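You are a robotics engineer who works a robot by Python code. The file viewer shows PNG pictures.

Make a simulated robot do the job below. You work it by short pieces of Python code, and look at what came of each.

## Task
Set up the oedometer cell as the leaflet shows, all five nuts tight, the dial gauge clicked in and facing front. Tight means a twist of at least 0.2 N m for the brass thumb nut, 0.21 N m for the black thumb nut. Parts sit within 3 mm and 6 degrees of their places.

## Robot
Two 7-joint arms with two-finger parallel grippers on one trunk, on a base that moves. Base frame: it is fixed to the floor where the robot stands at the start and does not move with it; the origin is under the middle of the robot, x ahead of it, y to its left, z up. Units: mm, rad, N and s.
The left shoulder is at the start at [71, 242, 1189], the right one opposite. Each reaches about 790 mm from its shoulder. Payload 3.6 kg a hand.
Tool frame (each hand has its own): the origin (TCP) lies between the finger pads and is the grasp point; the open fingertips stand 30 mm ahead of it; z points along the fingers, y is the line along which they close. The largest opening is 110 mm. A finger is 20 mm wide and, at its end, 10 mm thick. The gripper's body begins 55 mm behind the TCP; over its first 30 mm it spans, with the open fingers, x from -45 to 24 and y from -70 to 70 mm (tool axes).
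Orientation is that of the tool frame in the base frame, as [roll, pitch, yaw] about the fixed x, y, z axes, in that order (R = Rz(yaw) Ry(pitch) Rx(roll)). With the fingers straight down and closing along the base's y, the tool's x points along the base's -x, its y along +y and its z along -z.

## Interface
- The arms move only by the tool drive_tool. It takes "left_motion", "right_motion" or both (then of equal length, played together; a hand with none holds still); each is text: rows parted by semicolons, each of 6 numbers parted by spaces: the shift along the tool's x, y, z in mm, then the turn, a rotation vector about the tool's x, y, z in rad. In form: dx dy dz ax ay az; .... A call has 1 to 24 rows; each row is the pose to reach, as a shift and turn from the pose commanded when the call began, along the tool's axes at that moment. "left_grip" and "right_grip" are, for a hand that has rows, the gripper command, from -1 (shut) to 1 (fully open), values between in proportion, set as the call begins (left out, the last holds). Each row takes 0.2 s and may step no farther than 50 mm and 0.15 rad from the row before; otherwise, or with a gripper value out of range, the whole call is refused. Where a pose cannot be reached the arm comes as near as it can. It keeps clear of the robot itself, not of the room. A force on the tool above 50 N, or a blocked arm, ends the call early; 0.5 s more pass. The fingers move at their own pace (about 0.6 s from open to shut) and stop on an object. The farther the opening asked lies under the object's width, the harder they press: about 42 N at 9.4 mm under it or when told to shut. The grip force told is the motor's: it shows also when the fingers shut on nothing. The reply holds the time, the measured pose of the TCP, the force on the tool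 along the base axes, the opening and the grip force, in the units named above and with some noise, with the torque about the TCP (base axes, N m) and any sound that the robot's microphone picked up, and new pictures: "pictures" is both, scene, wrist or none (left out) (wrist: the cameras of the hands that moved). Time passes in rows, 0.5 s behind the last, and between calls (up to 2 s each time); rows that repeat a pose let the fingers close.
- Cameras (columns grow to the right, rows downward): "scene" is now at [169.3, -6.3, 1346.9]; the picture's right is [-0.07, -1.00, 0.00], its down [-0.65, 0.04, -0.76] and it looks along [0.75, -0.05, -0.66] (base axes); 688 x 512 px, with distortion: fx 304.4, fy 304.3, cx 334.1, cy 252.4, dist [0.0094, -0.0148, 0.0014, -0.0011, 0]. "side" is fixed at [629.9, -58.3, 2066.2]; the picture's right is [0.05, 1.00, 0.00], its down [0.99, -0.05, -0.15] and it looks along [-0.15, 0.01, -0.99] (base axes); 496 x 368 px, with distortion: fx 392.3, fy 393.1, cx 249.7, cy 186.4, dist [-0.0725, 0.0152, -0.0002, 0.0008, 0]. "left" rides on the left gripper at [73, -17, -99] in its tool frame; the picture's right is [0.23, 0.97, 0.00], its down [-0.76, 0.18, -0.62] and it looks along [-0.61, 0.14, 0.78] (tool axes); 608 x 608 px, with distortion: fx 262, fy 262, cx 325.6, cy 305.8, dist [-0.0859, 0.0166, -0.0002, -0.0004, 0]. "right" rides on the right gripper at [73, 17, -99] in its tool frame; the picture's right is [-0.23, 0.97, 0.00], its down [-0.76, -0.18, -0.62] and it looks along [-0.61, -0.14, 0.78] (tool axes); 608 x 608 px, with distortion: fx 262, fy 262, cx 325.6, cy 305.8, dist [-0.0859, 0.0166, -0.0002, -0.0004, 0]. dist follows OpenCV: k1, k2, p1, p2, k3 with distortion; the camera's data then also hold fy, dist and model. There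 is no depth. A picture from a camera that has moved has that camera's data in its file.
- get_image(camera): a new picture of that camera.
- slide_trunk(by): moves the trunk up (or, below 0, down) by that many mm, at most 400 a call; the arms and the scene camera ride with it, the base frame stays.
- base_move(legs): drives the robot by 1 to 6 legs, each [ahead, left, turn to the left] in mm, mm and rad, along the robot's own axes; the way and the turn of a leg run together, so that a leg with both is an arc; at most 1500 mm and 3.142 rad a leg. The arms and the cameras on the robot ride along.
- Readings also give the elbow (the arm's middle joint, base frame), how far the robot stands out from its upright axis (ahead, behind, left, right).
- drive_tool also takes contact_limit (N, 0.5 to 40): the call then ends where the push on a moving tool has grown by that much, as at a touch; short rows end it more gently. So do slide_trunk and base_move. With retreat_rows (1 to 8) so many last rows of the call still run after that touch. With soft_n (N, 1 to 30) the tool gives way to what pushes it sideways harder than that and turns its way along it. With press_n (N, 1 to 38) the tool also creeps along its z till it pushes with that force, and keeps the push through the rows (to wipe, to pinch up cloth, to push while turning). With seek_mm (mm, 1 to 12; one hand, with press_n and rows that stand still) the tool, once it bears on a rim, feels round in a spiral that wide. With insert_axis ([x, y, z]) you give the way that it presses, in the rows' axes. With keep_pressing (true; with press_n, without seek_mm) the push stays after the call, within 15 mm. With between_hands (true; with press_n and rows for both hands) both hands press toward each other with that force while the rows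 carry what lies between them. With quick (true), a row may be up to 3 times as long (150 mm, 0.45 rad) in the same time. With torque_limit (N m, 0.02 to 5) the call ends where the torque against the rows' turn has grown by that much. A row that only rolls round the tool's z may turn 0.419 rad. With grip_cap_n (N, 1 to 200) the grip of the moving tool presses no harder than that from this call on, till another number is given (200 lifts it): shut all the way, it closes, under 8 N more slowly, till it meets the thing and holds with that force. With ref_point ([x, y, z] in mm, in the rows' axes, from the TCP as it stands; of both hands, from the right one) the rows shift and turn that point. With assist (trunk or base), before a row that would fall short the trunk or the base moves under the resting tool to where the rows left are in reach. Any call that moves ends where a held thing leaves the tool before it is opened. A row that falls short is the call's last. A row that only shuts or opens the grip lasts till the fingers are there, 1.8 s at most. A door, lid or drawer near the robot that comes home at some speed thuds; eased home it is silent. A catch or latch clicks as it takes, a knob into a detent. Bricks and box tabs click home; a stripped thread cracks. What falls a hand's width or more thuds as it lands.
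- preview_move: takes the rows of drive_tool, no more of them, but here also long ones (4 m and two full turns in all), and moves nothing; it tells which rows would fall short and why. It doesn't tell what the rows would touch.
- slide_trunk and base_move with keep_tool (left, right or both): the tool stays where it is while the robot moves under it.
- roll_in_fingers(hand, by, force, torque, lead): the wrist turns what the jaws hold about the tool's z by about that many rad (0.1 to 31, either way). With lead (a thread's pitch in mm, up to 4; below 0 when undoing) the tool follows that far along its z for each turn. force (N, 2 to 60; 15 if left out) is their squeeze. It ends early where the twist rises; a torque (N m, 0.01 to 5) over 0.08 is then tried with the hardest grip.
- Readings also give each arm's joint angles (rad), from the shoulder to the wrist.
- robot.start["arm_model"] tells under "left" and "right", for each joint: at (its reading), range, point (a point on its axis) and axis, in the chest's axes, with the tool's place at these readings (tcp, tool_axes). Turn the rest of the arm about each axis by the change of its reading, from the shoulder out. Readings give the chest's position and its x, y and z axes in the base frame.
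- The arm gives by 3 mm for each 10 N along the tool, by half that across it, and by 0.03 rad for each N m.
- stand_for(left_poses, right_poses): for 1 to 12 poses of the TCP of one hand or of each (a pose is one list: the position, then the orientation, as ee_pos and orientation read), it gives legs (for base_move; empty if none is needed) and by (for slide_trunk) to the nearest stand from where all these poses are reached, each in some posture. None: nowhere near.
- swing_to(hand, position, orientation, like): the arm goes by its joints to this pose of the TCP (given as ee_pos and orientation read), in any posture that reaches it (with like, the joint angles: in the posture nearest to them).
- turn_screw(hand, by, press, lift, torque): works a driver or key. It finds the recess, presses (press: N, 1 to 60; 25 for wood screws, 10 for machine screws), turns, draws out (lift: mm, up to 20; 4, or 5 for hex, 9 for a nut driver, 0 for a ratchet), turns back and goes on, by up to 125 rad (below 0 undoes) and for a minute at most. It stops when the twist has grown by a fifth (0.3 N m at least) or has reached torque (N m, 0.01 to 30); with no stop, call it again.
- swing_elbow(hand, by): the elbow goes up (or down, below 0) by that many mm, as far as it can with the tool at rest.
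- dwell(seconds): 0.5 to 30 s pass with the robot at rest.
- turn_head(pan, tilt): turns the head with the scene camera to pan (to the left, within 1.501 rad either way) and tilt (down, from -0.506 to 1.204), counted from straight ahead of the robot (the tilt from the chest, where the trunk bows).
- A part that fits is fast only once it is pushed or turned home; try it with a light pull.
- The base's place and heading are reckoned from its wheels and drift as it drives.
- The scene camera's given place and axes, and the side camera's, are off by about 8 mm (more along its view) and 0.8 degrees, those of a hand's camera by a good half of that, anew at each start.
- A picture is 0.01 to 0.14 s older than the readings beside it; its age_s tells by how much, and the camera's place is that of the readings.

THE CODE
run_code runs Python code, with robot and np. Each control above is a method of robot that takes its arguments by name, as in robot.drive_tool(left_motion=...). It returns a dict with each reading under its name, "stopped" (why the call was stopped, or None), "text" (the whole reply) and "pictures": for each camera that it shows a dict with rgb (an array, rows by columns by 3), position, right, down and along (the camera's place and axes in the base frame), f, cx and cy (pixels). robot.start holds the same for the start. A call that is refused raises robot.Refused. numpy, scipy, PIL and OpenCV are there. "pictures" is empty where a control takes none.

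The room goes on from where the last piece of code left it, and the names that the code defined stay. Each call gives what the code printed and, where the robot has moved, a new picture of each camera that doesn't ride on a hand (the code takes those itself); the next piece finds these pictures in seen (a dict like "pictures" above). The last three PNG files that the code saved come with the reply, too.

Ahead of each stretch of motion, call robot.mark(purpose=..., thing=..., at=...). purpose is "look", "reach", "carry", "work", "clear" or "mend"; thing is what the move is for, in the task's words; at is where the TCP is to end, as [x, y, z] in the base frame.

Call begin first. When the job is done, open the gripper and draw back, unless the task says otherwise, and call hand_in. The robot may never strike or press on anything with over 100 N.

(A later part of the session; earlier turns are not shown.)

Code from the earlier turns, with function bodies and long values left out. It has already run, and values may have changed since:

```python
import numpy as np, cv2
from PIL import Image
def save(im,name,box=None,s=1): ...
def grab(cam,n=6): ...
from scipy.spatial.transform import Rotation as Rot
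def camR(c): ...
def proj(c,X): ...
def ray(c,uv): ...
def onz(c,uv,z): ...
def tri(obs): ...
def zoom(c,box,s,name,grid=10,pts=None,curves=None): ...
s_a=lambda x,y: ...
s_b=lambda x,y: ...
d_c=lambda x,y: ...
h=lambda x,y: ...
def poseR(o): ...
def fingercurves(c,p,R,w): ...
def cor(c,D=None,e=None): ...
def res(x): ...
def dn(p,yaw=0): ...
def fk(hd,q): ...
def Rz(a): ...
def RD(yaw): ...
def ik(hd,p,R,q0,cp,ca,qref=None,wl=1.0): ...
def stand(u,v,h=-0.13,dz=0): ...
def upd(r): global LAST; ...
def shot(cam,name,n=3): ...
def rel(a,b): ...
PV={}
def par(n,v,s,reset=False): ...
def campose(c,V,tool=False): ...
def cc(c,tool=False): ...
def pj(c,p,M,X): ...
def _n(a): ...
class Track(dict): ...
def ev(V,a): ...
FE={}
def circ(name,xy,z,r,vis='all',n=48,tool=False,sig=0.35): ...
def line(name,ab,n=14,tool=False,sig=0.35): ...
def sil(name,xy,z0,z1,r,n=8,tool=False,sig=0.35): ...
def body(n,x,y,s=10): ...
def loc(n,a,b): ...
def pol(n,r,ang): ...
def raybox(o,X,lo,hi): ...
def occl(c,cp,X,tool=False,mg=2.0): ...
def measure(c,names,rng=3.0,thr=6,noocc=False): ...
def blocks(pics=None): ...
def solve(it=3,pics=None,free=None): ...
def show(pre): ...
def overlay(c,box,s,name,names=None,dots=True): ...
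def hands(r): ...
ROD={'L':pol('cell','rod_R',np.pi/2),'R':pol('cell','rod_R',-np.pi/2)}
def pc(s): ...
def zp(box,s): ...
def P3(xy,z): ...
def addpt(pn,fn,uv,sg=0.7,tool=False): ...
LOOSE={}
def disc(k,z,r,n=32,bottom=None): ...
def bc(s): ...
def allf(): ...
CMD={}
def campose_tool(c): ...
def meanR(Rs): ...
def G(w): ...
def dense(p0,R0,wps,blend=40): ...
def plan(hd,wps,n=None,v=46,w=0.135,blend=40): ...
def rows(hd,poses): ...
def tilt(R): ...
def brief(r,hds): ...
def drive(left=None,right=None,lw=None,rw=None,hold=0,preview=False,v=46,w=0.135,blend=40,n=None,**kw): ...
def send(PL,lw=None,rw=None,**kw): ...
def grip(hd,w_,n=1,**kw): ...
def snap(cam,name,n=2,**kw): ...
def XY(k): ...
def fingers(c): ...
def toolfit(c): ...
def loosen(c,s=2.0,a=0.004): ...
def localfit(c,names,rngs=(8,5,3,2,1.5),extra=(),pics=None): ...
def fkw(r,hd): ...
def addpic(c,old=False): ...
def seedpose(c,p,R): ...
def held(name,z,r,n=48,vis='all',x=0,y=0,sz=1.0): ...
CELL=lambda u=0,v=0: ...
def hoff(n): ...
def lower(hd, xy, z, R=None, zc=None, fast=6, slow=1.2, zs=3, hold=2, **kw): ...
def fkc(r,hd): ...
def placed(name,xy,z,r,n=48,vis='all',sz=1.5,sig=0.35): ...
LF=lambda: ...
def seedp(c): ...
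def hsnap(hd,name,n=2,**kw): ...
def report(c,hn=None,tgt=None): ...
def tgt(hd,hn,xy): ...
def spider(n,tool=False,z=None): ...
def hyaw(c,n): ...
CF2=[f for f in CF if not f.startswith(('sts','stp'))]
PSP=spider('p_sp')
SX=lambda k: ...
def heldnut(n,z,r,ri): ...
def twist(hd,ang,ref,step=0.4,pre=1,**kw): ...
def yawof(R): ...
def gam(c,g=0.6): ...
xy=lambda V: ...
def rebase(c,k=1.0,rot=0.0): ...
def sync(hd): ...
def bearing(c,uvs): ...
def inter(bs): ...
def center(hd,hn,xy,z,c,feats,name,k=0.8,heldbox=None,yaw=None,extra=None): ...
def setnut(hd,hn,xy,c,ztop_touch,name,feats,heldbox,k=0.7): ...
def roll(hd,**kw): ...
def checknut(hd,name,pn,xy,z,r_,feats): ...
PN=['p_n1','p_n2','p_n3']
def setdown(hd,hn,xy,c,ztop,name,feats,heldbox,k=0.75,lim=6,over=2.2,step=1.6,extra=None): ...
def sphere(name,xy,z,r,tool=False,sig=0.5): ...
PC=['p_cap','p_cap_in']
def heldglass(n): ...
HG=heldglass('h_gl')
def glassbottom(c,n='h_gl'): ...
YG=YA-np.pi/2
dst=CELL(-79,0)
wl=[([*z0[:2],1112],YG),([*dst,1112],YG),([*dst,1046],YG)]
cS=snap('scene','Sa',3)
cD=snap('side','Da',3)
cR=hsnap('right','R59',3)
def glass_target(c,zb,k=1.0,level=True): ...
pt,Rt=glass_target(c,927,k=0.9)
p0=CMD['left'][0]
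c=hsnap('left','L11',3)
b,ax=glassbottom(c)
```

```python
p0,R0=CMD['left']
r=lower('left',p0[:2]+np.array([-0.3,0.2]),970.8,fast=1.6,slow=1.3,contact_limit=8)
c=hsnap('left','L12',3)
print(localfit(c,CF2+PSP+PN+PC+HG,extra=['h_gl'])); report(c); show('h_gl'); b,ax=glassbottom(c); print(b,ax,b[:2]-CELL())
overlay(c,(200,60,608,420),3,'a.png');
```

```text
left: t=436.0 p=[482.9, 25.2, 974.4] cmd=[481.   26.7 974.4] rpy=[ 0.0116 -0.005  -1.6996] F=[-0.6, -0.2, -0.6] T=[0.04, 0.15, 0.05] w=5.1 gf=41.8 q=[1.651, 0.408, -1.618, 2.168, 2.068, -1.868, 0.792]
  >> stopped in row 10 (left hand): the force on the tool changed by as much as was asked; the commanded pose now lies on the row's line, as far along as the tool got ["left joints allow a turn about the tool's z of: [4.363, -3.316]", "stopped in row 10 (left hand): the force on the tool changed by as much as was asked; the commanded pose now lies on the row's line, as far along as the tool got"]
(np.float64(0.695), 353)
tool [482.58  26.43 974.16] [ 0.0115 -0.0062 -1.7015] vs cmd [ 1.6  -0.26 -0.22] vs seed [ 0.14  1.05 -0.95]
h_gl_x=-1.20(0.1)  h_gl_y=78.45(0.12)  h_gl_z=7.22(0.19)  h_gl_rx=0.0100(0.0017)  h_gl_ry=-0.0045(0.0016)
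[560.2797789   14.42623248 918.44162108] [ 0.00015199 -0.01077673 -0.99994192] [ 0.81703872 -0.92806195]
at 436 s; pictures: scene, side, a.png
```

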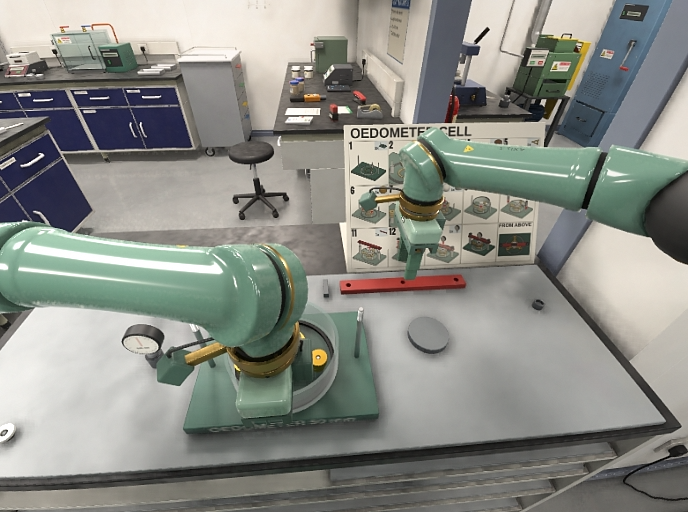

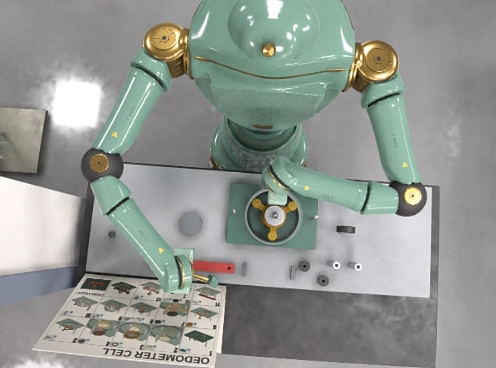

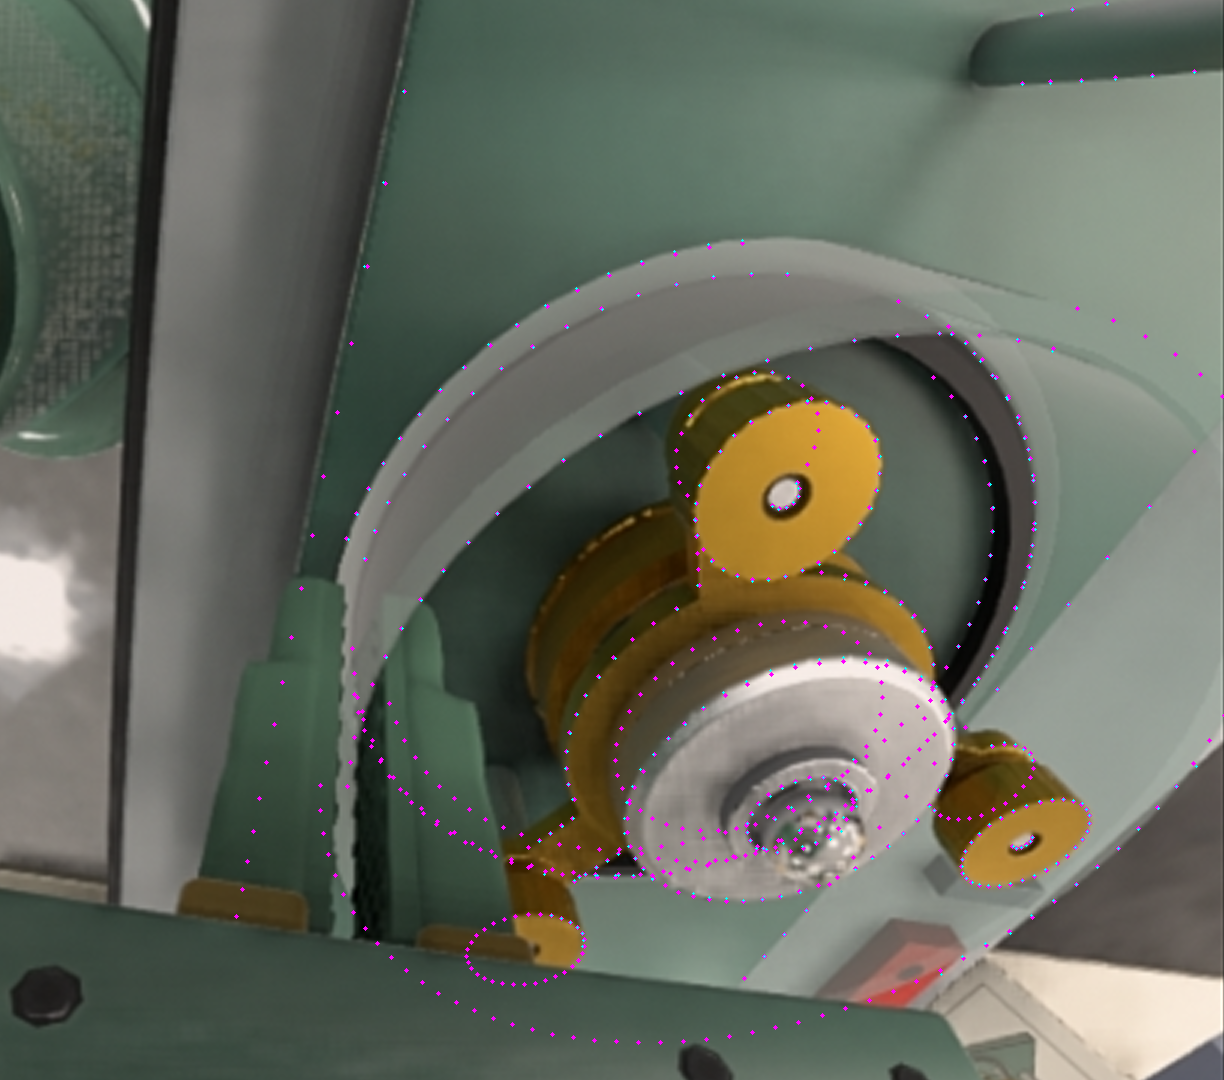

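```python
rebase(c,1.0)
p0,R0=CMD['left']; t1=XY('t1'); print(t1)
robot.mark(purpose='clear',thing='clear cell wall',at=[float(p0[0]),float(p0[1]),1075.])
r=grip('left',36)
robot.mark(purpose='reach',thing='spacer tube',at=[float(t1[0]),float(t1[1]),983.])
r=drive(left=[([*p0[:2],1085],YG),([*t1,1085],YG),([*t1,1022],YG)],blend=40,v=42)
c=hsnap('left','L13',3)
print(localfit(c,CF2+PSP+PN+PC+LF())); report(c)
overlay(c,(0,0,608,460),2.2,'a.png');
```

```text
[706.65093429 177.81943946]
left: t=436.7 p=[483.1, 25.2, 974.5] cmd=[482.6  26.4 974.2] rpy=[ 0.0116 -0.005  -1.6996] F=[-1.2, -0.1, 0.3] T=[0.0, 0.03, 0.0] w=35.8 gf=0.0 q=[1.651, 0.408, -1.618, 2.166, 2.07, -1.868, 0.792]
  >> None ['left_mean force: [-0.68, 0.26, -0.2]', 'right_mean force: [-0.04, 0.3, 0.03]', "left joints allow a turn about the tool's z of: [4.363, -3.316]"]
left: t=439.4 p=[706.5, 177.6, 1023.6] cmd=[ 706.7  177.8 1022. ] rpy=[ 0.0026 -0.005  -1.7006] F=[-1.4, 0.8, -0.1] T=[-0.05, 0.01, 0.01] w=35.8 gf=0.0 q=[1.614, 0.698, -1.363, 1.522, 2.215, -2.11, -0.028]
  >> None ["left joints allow a turn about the tool's z of: [3.316, -3.665]"]
(np.float64(0.612), 125)
tool [ 707.9   179.17 1023.91] [ 0.0029 -0.0056 -1.7005] vs cmd [1.25 1.35 1.91] vs seed [ 1.2   0.82 -0.2 ]
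at 439 s; pictures: scene, side, a.png
```

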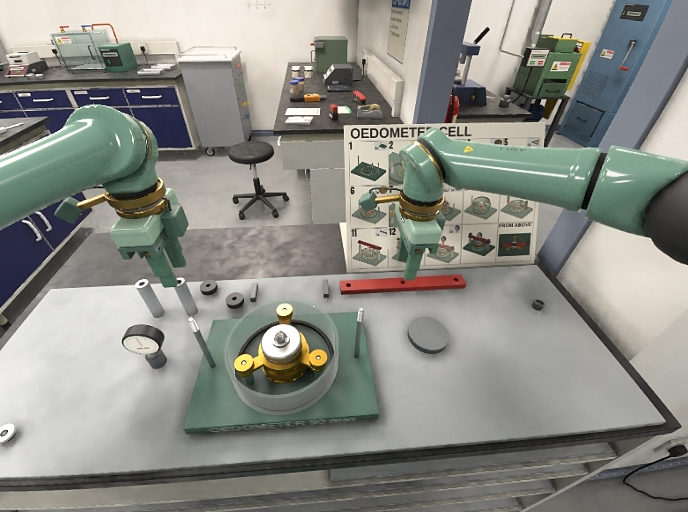

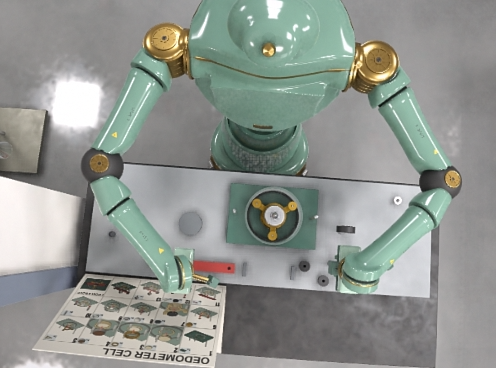

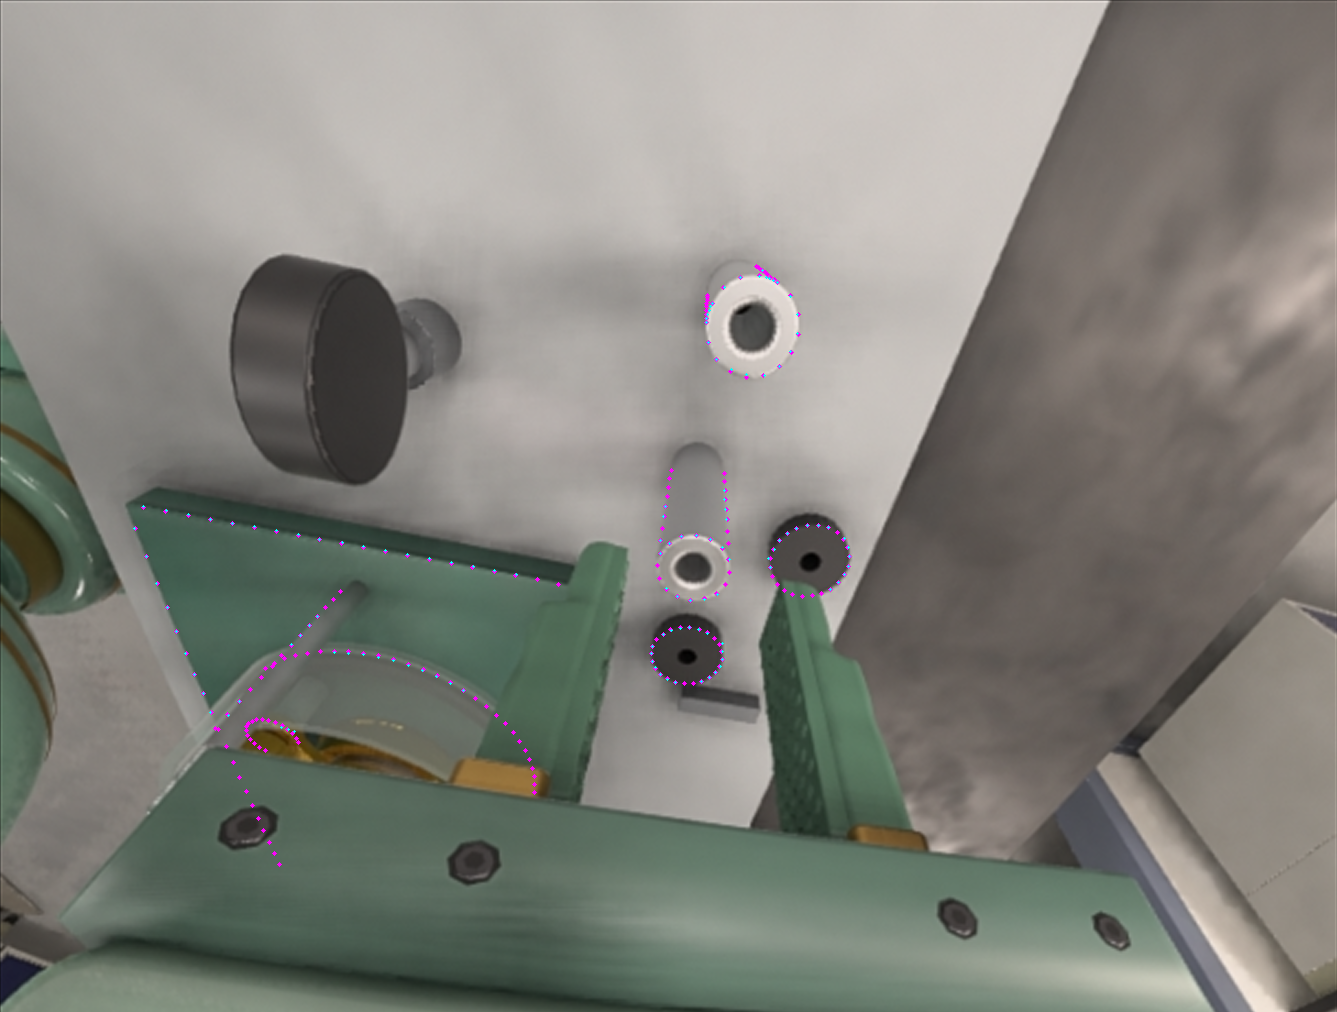

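```python
rebase(c,1.0); p0,R0=CMD['left']
q=p0[:2]+0.85*(t1-p0[:2])
r=drive(left=[([*q,1012],YG),([*q,983],YG)],blend=4,v=14)
r=grip('left',14.5,n=2)
c=hsnap('left','L14',3)
print(localfit(c,CF2+PSP+PN+PC+LF())); report(c)
p,R=toolfit(c); print(R.T@(np.r_[t1,PV['t_z']]-p))
overlay(c,(200,100,480,400),3.6,'a.png');
```

```text
left: t=440.8 p=[706.6, 175.7, 981.3] cmd=[706.8 178.  983. ] rpy=[ 0.0026 -0.005  -1.7006] F=[0.7, -0.4, -1.0] T=[-0.02, -0.03, -0.04] w=35.8 gf=0.1 q=[1.518, 0.693, -1.353, 1.525, 2.096, -2.026, -0.075]
  >> None ["left joints allow a turn about the tool's z of: [3.316, -3.491]"]
left: t=441.6 p=[705.3, 176.6, 980.8] cmd=[706.8 178.  983. ] rpy=[ 0.0036 -0.007  -1.7006] F=[1.0, 0.2, -0.2] T=[-0.04, -0.03, -0.01] w=19.7 gf=21.2 q=[1.518, 0.695, -1.353, 1.529, 2.098, -2.026, -0.075]
  >> None ['left_mean force: [0.0, -0.16, -0.19]', 'right_mean force: [0.1, 0.11, -0.14]', "left joints allow a turn about the tool's z of: [3.316, -3.491]"]
(np.float64(0.767), 92)
tool [706.16 177.   981.67] [ 0.002  -0.0055 -1.6989] vs cmd [-0.68 -1.02 -1.33] vs seed [1.07 0.35 0.3 ]
[0.90690345 0.3742586  5.37379923]
at 442 s; pictures: scene, side, a.png
```

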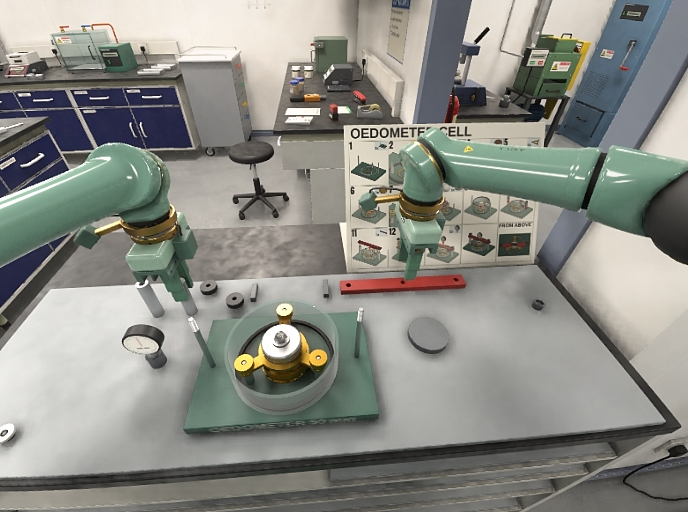

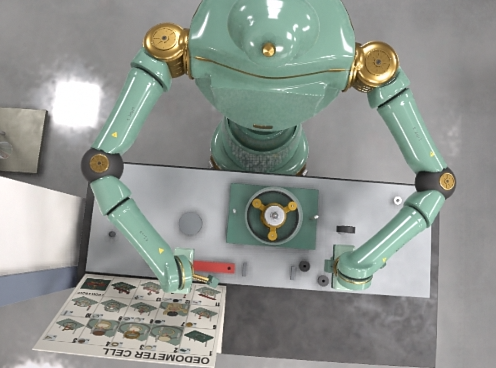

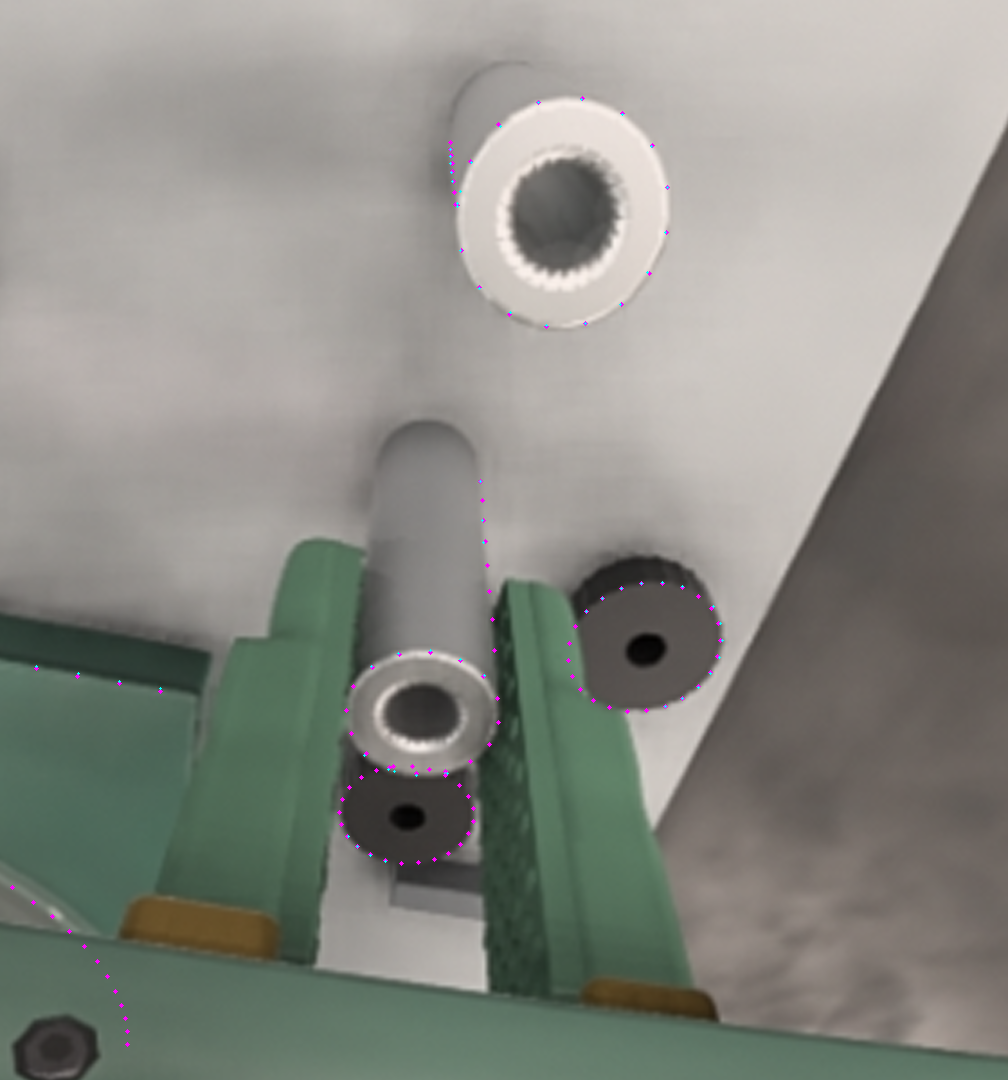

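```python
def heldtube(n,c,xy):
    p,R=toolfit(c); a=R.T@(np.r_[xy,PV['t_z']]-p); b=R.T@(np.r_[xy,PV['mat']]-p)
    held(n+'t',a[2],'t_r',n=32,x=a[0],y=a[1],sz=0.3); held(n+'b',b[2],'t_r',n=40,vis='near',x=b[0],y=b[1],sz=0.3)
    for s in (1,-1):
        def ab(V,cp,s=s):
            o=[]
            for k,f in (('t',0.4),('b',0.97)):
                c0=hoffV(V,n+'t')*(1-f)+f*hoffV(V,n+'b'); d=cp[:2]-c0[:2]; D=np.linalg.norm(d); an=np.arctan2(d[1],d[0])+s*np.arccos(V['t_r']/D)
                o.append(c0+V['t_r']*np.array([np.cos(an),np.sin(an),0]))
            return o
        line(n+'s'+('+' if s>0 else '-'),ab,10,tool=True); FE[n+'s'+('+' if s>0 else '-')]['noocc']=True
    return [n+'t',n+'b',n+'s+',n+'s-']
hoffV=lambda V,n:np.array([V[n+'_x'],V[n+'_y'],V[n+'_z']])
HT=heldtube('h_t1',c,t1); LOOSE.pop('t1')
print(localfit(c,CF2+LF()+HT,rngs=(3,2,1.5),extra=['h_t1'])); show('h_t1')
rR=np.array(ROD['R'](PV)); rL=np.array(ROD['L'](PV)); print(rR,rL)
rebase(c,1.0); p0,R0=CMD['left']
d=tgt('left','h_t1b',rR); zh=PV['rod_z']+9+PV['h_t1b_z']
robot.mark(purpose='carry',thing='spacer tube',at=[float(d[0]),float(d[1]),1002.])
wl=[([*p0[:2],1138],YG),([*d,1138],YG),([*d,zh],YG)]
drive(left=wl,blend=40,v=42,preview=True);
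```

```text
(np.float64(0.701), 152)
h_t1t_x=1.25(0.17)  h_t1t_y=0.18(0.061)  h_t1t_z=4.84(0.23)  h_t1b_x=1.51(0.15)  h_t1b_y=-0.14(0.12)  h_t1b_z=85.04(0.3)
[545.26040349 -93.99139536] [573.66507686 124.6999842 ]
13 every row is in reach
at 442 s; pictures: scene, side
```

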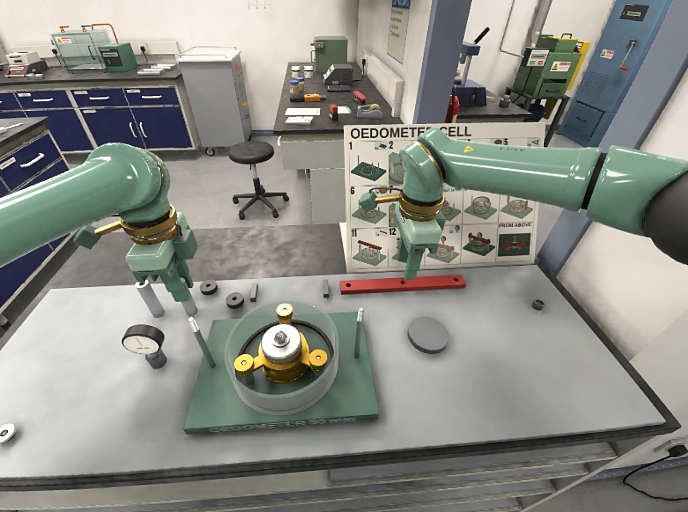

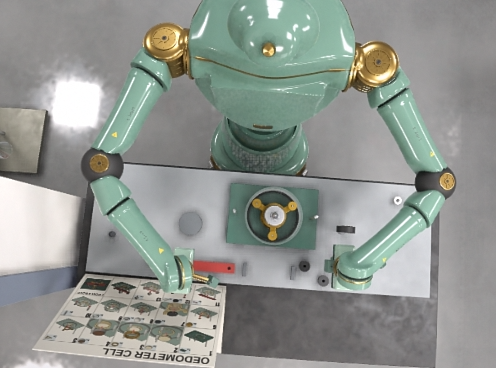

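```python
r=drive(left=wl,blend=40,v=42)
HB={'left':[([-13,-12,0],[13,12,88])]}
CELLF=CF2+PSP+PN+PC
c=hsnap('left','L15',3,held=HB)
print(localfit(c,CELLF+HT+LF(),extra=['h_t1t_x','h_t1t_y','h_t1b_x','h_t1b_y'])); report(c,'h_t1b',rR); show('h_t1')
overlay(c,(130,40,500,400),3.2,'a.png');
```

```text
left: t=444.6 p=[545.0, -96.6, 1125.0] cmd=[ 545.2  -95.5 1123.8] rpy=[ 0.0026 -0.007  -1.6996] F=[0.0, 0.0, -1.4] T=[-0.02, 0.0, 0.01] w=19.7 gf=21.2 q=[1.998, 0.031, -1.52, 1.501, 2.522, -2.014, 0.593]
  >> None ["left joints allow a turn about the tool's z of: [4.189, -2.967]"]
(np.float64(0.759), 416)
tool [ 545.66  -95.11 1125.11] [ 0.0012 -0.0053 -1.6997] vs cmd [0.45 0.41 1.34] vs seed [0.98 1.18 0.31]
h_t1b [ 1.37 -0.05 85.04] world [ 545.82  -94.2  1040.07] ('off', array([ 0.56, -0.2 ]))
h_t1t_x=1.28(0.06)  h_t1t_y=0.17(0.05)  h_t1t_z=4.84(0.23)  h_t1b_x=1.37(0.091)  h_t1b_y=-0.05(0.068)  h_t1b_z=85.04(0.3)
at 445 s; pictures: scene, side, a.png
```

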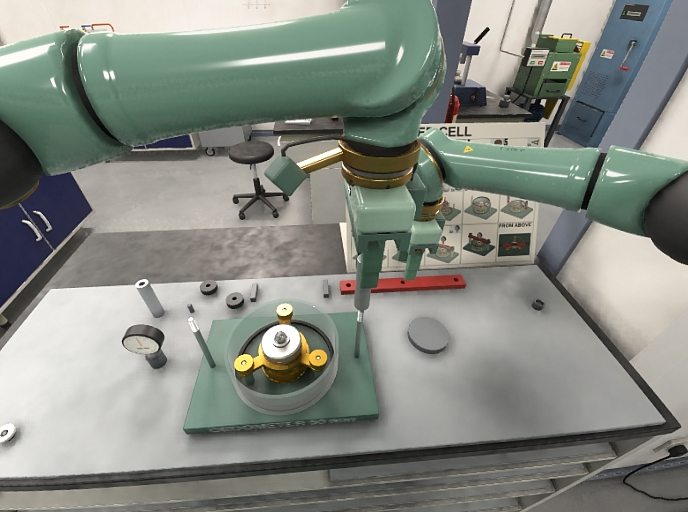

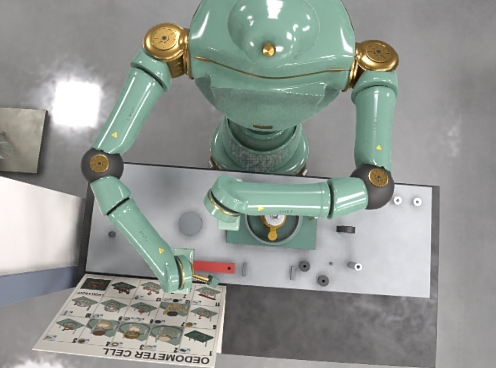

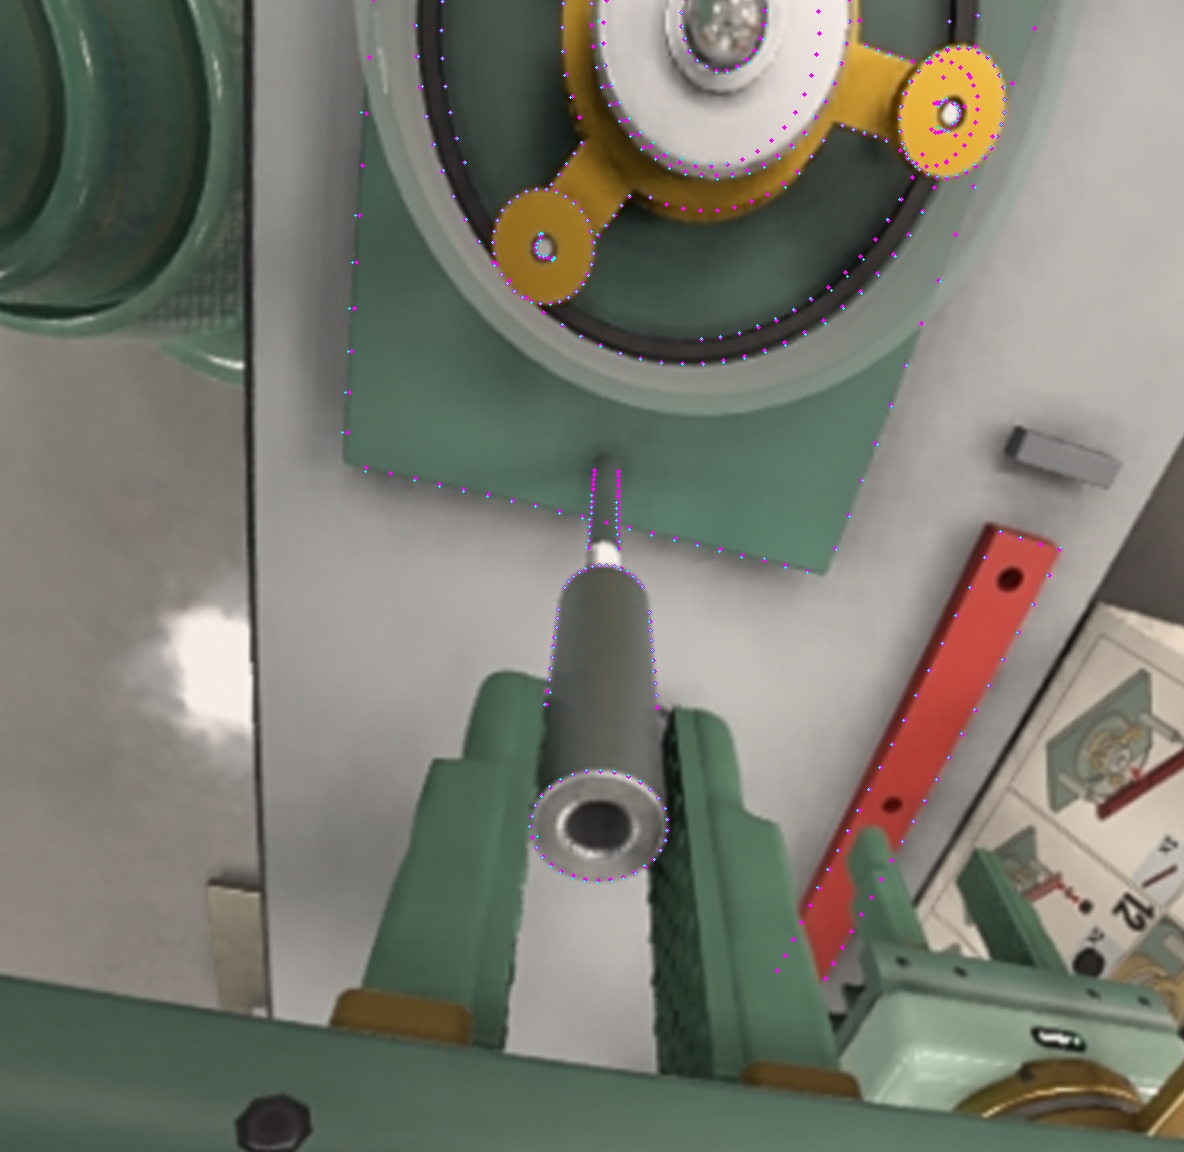

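```python
def slide_on(hd,hn,xy,c,zend,zent,k=0.6,lim=8,n1=8,n3=4):
    rebase(c,1.0); p0,R0=CMD[hd]; d=tgt(hd,hn,xy)-p0[:2]; q=p0[:2]+k*d
    z1=list(np.linspace(p0[2],zent,n1+1)[1:]); z3=list(np.linspace(zend+2*n3,zend,n3+1)[1:])
    n2=min(24-n1-n3,int(np.ceil((zent-zend-2*n3)/5))); z2=list(np.linspace(zent,zend+2*n3,n2+1)[1:])
    return send({hd:[(np.r_[q,z],R0) for z in z1+z2+z3]},contact_limit=lim)
r=slide_on('left','h_t1b',rR,c,PV['pl_z']+PV['h_t1b_z']-2,PV['rod_z']-7+PV['h_t1b_z'])
c=hsnap('left','L16',3,held=HB)
print(localfit(c,CELLF+HT+LF(),extra=['h_t1t_x','h_t1t_y','h_t1b_x','h_t1b_y'])); report(c,'h_t1b',rR); show('h_t1')
overlay(c,(130,40,500,400),3.2,'a.png');
```

```text
left: t=449.8 p=[545.4, -96.2, 1040.6] cmd=[ 545.3  -95.3 1040.5] rpy=[ 0.0006 -0.007  -1.6996] F=[-2.6, 1.7, -2.8] T=[0.05, 0.05, 0.01] w=19.7 gf=21.3 q=[1.822, 0.042, -1.567, 1.573, 2.297, -1.915, 0.588]
  >> stopped in row 17 (left hand): the force on the tool changed by as much as was asked; the commanded pose now lies on the row's line, as far along as the tool got ["left joints allow a turn about the tool's z of: [4.189, -3.142]", "stopped in row 17 (left hand): the force on the tool changed by as much as was asked; the commanded pose now lies on the row's line, as far along as the tool got"]
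(np.float64(0.734), 330)
tool [ 545.31  -95.63 1040.61] [ 0.0002 -0.006  -1.7016] vs cmd [-0.03 -0.37  0.1 ] vs seed [0.99 0.25 0.1 ]
h_t1b [ 1.28  0.08 85.04] world [545.51 -94.88 955.56] ('off', array([ 0.25, -0.88]))
h_t1t_x=1.22(0.058)  h_t1t_y=0.21(0.057)  h_t1t_z=4.84(0.23)  h_t1b_x=1.28(0.65)  h_t1b_y=0.08(0.14)  h_t1b_z=85.04(0.3)
at 450 s; pictures: scene, side, a.png
```

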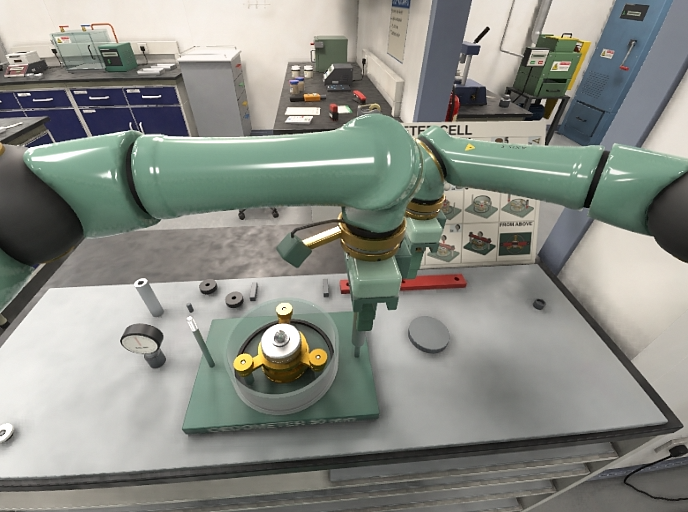

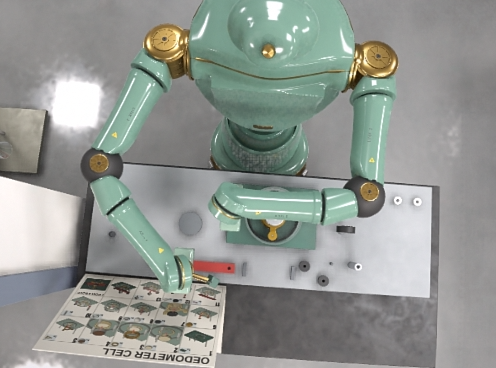

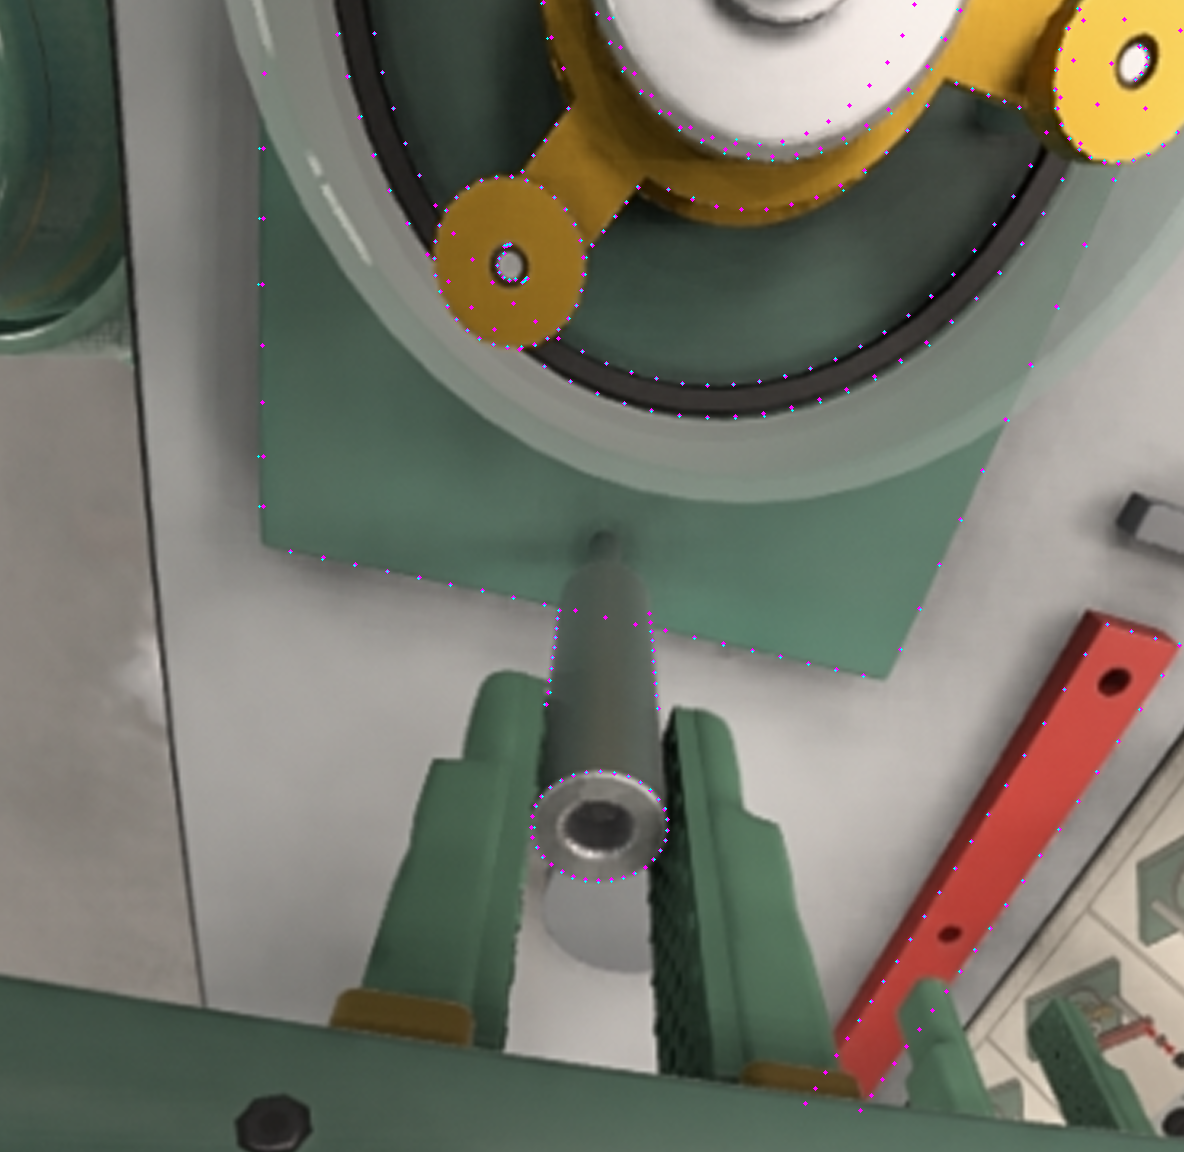

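```python
p0,R0=CMD['left']
zend=PV['pl_z']+PV['h_t1b_z']-2.5
r=lower('left',p0[:2]+np.array([-0.7,0.8]),zend,fast=4.5,slow=1.6,zs=6,hold=1,contact_limit=10)
c=hsnap('left','L17',3,held=HB)
print(localfit(c,CELLF+HT+LF(),extra=['h_t1t_x','h_t1t_y','h_t1b_x','h_t1b_y'])); report(c,'h_t1b',rR); show('h_t1')
overlay(c,(200,120,440,400),4,'a.png');
```

```text
left: t=452.6 p=[544.1, -95.9, 1001.7] cmd=[544.6 -94.5 999. ] rpy=[ 0.0026 -0.007  -1.6996] F=[1.7, 4.1, 5.1] T=[0.04, 0.05, 0.0] w=19.7 gf=21.1 q=[1.74, 0.042, -1.6, 1.585, 2.189, -1.864, 0.574]
  >> None ["left joints allow a turn about the tool's z of: [4.014, -3.142]"]
(np.float64(0.706), 281)
tool [ 544.4   -95.14 1001.63] [ 0.0016 -0.0065 -1.7013] vs cmd [-0.25 -0.69  2.6 ] vs seed [ 0.55  0.68 -0.12]
h_t1b [ 4.29 -0.33 85.04] world [544.69 -91.41 916.56] ('off', array([-0.57,  2.58]))
h_t1t_x=1.25(0.056)  h_t1t_y=0.20(0.052)  h_t1t_z=4.84(0.23)  h_t1b_x=4.29(0.14)  h_t1b_y=-0.33(0.22)  h_t1b_z=85.04(0.3)
at 453 s; pictures: scene, side, a.png
```

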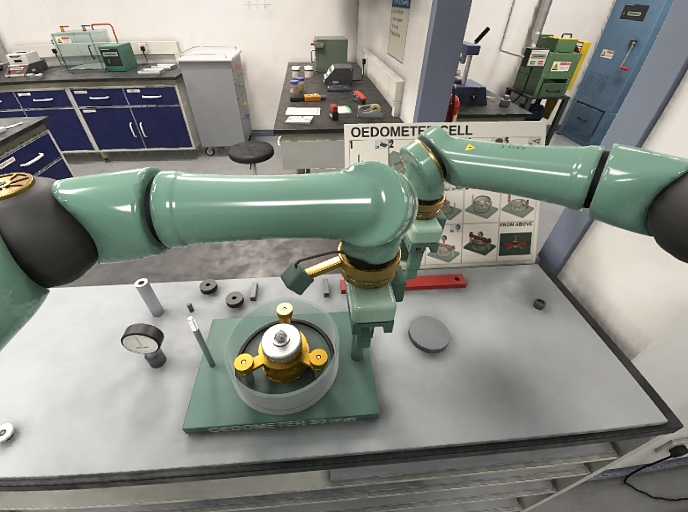

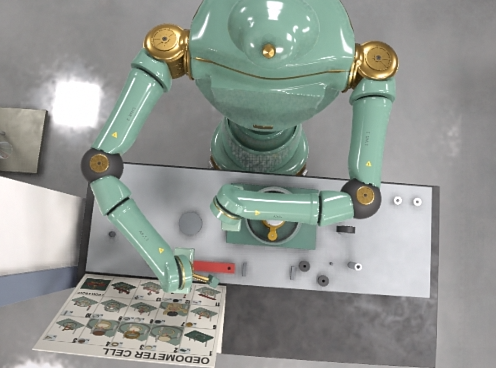

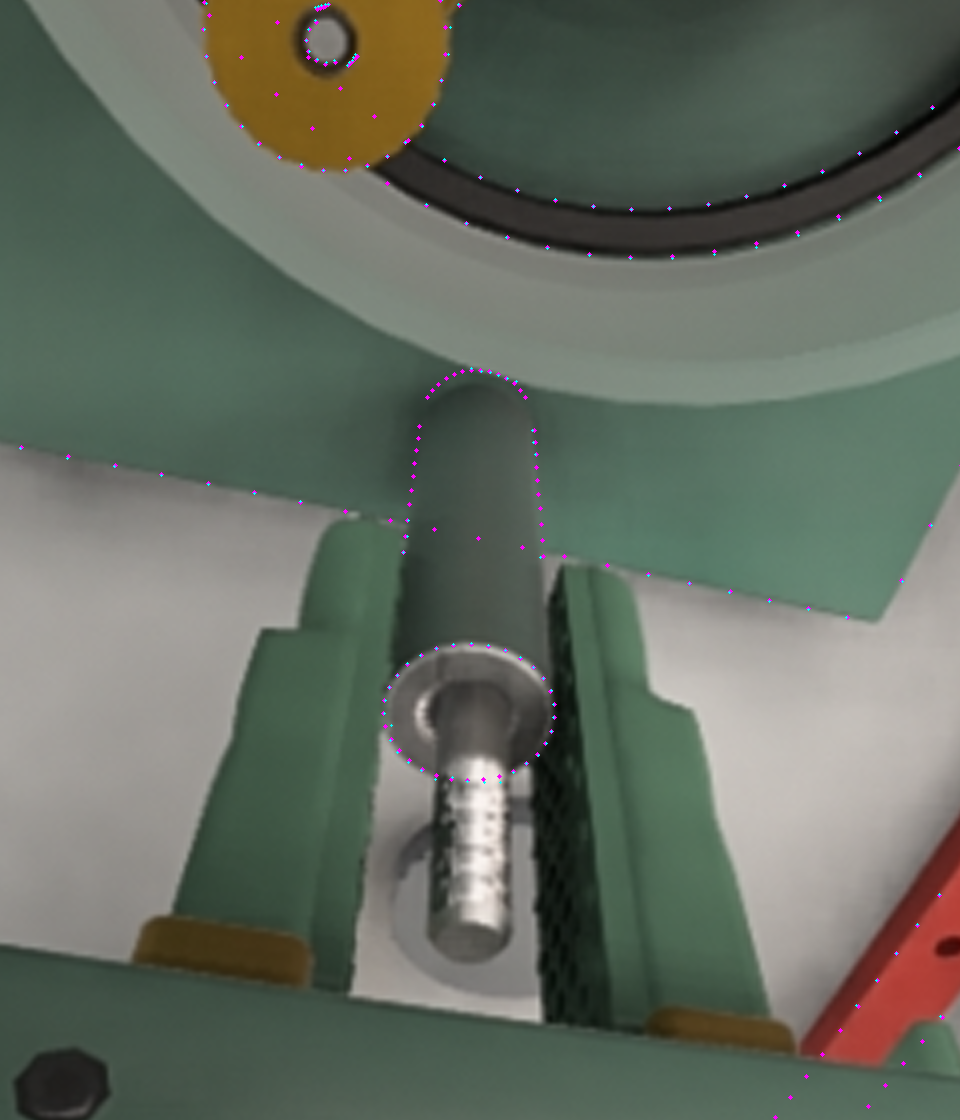

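```python
rebase(c,1.0)
p0,R0=CMD['left']; t2=XY('t2')
robot.mark(purpose='clear',thing='spacer tube',at=[float(p0[0]),float(p0[1]),1085.])
r=grip('left',36)
robot.mark(purpose='reach',thing='second spacer tube',at=[float(t2[0]),float(t2[1]),982.])
r=drive(left=[([*p0[:2],1092],YG),([*t2,1085],YG),([*t2,1020],YG)],blend=28,v=42)
c=hsnap('left','L18',3)
print(localfit(c,CELLF+LF())); report(c)
overlay(c,(0,0,608,460),2.2,'a.png');
```

```text
left: t=453.5 p=[544.1, -97.5, 1000.6] cmd=[ 544.4  -95.1 1001.6] rpy=[ 0.0006 -0.007  -1.6996] F=[-0.1, -0.8, 0.4] T=[0.0, 0.02, 0.0] w=35.5 gf=0.0 q=[1.74, 0.044, -1.6, 1.587, 2.189, -1.862, 0.572]
  >> None ['left_mean force: [0.25, -0.17, -0.07]', 'right_mean force: [0.05, 0.2, 0.08]', "left joints allow a turn about the tool's z of: [4.014, -3.142]"]
left: t=456.8 p=[710.5, 236.7, 1016.9] cmd=[ 714.5  237.4 1020. ] rpy=[ 0.0006 -0.007  -1.6996] F=[0.4, 0.4, -0.5] T=[0.0, 0.01, -0.01] w=35.5 gf=0.0 q=[1.63, 0.827, -1.403, 1.525, 2.208, -2.058, -0.18]
  >> None ["left joints allow a turn about the tool's z of: [3.316, -3.665]"]
(np.float64(0.587), 57)
tool [ 713.33  237.7  1016.07] [-0.0005 -0.0074 -1.7003] vs cmd [-1.13  0.28 -3.93] vs seed [ 2.09  0.39 -0.5 ]
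at 457 s; pictures: scene, side, a.png
```

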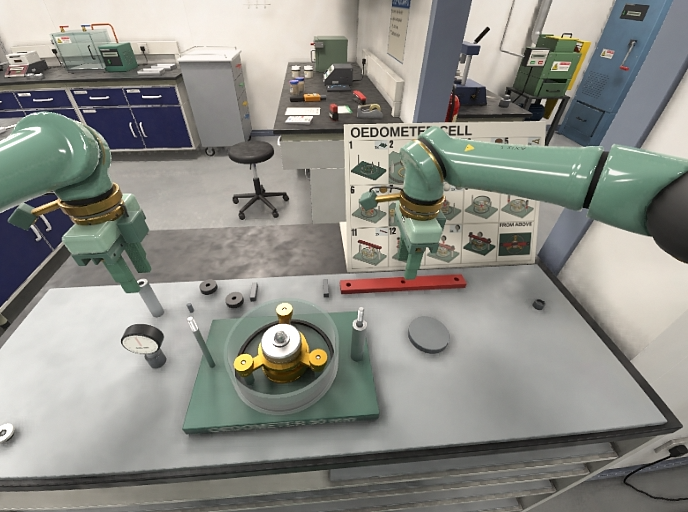

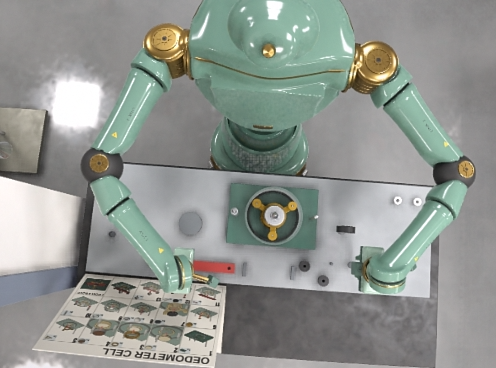

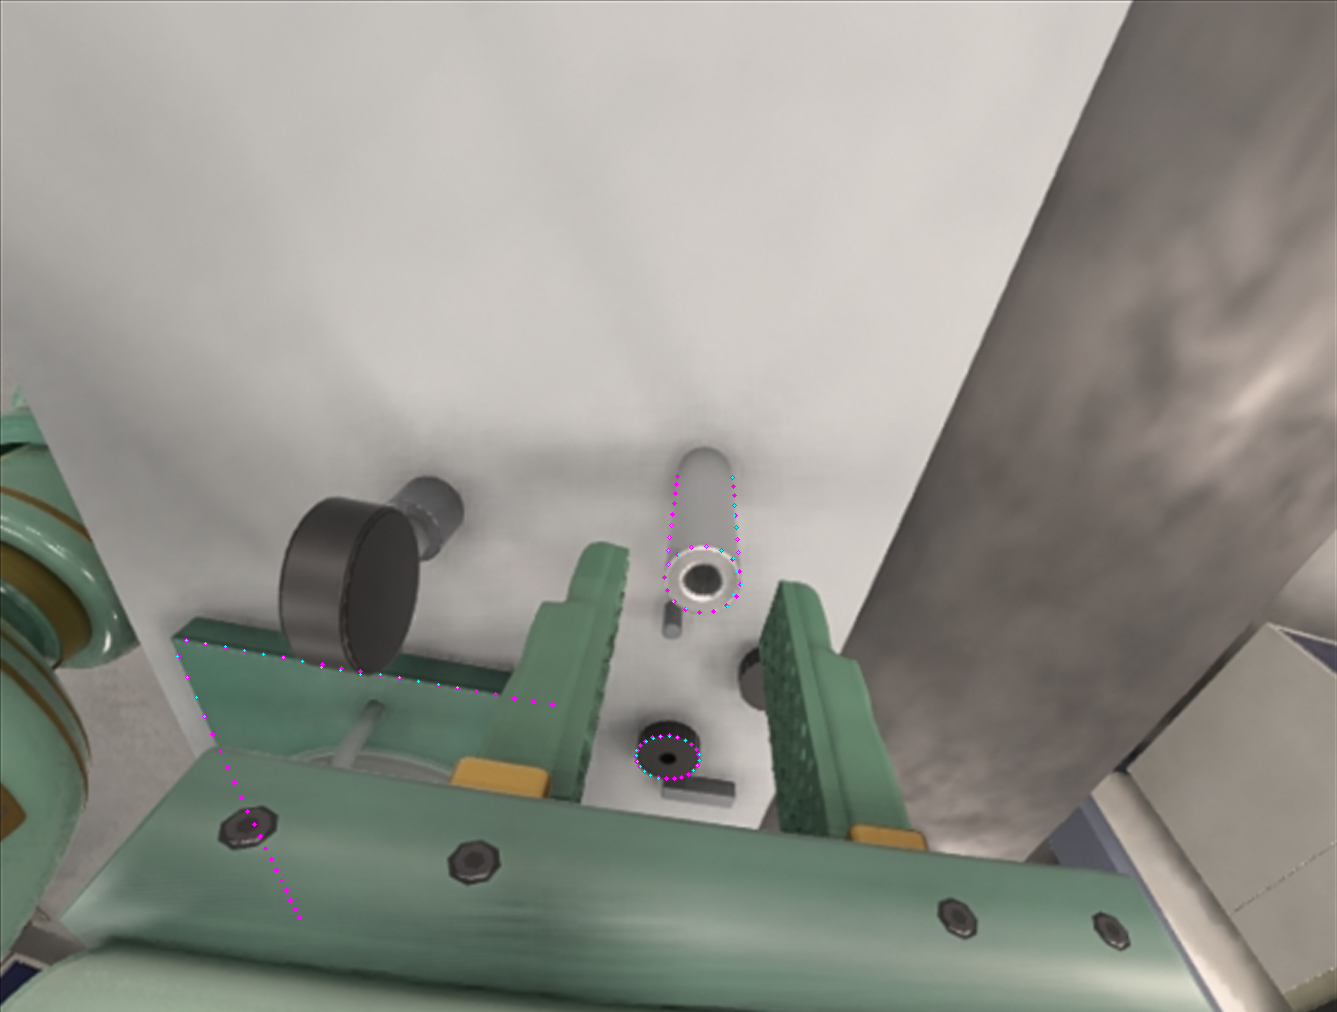

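```python
rebase(c,1.0); p0,R0=CMD['left']
q=p0[:2]+0.9*(t2-p0[:2])
r=drive(left=[([*q,1006],YG),([*q,982.5],YG)],blend=4,v=14)
r=grip('left',14.5,n=2)
c=hsnap('left','L19',3)
print(localfit(c,CELLF+LF())); report(c)
HT=heldtube('h_t2',c,t2); LOOSE.pop('t2')
print(localfit(c,CF2+LF()+HT,rngs=(3,2,1.5),extra=['h_t2'])); show('h_t2')
overlay(c,(200,100,480,400),3.6,'a.png');
```

```text
left: t=458.0 p=[715.2, 236.4, 983.0] cmd=[714.3 237.4 982.5] rpy=[ 0.0006 -0.007  -1.6996] F=[0.2, 0.2, -0.8] T=[0.01, -0.01, -0.02] w=35.5 gf=0.1 q=[1.552, 0.817, -1.391, 1.51, 2.114, -1.984, -0.23]
  >> None ["left joints allow a turn about the tool's z of: [3.142, -3.665]"]
left: t=458.8 p=[715.6, 235.2, 982.9] cmd=[714.3 237.4 982.5] rpy=[-0.0026 -0.005  -1.7006] F=[-0.9, 1.0, 0.4] T=[-0.02, 0.06, 0.0] w=19.6 gf=21.2 q=[1.553, 0.817, -1.393, 1.51, 2.119, -1.986, -0.227]
  >> None ['left_mean force: [-0.64, 0.25, 0.08]', 'right_mean force: [0.04, 0.02, 0.05]', "left joints allow a turn about the tool's z of: [3.142, -3.665]"]
(np.float64(0.475), 20)
tool [714.16 238.1  984.46] [-0.0023 -0.0049 -1.6995] vs cmd [-0.19  0.66  1.96] vs seed [-0.26  1.82  1.6 ]
(np.float64(0.541), 73)
h_t2t_x=-0.40(0.18)  h_t2t_y=0.51(0.065)  h_t2t_z=7.77(0.26)  h_t2b_x=0.50(0.15)  h_t2b_y=-0.08(0.12)  h_t2b_z=87.83(0.3)
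at 459 s; pictures: scene, side, a.png
```

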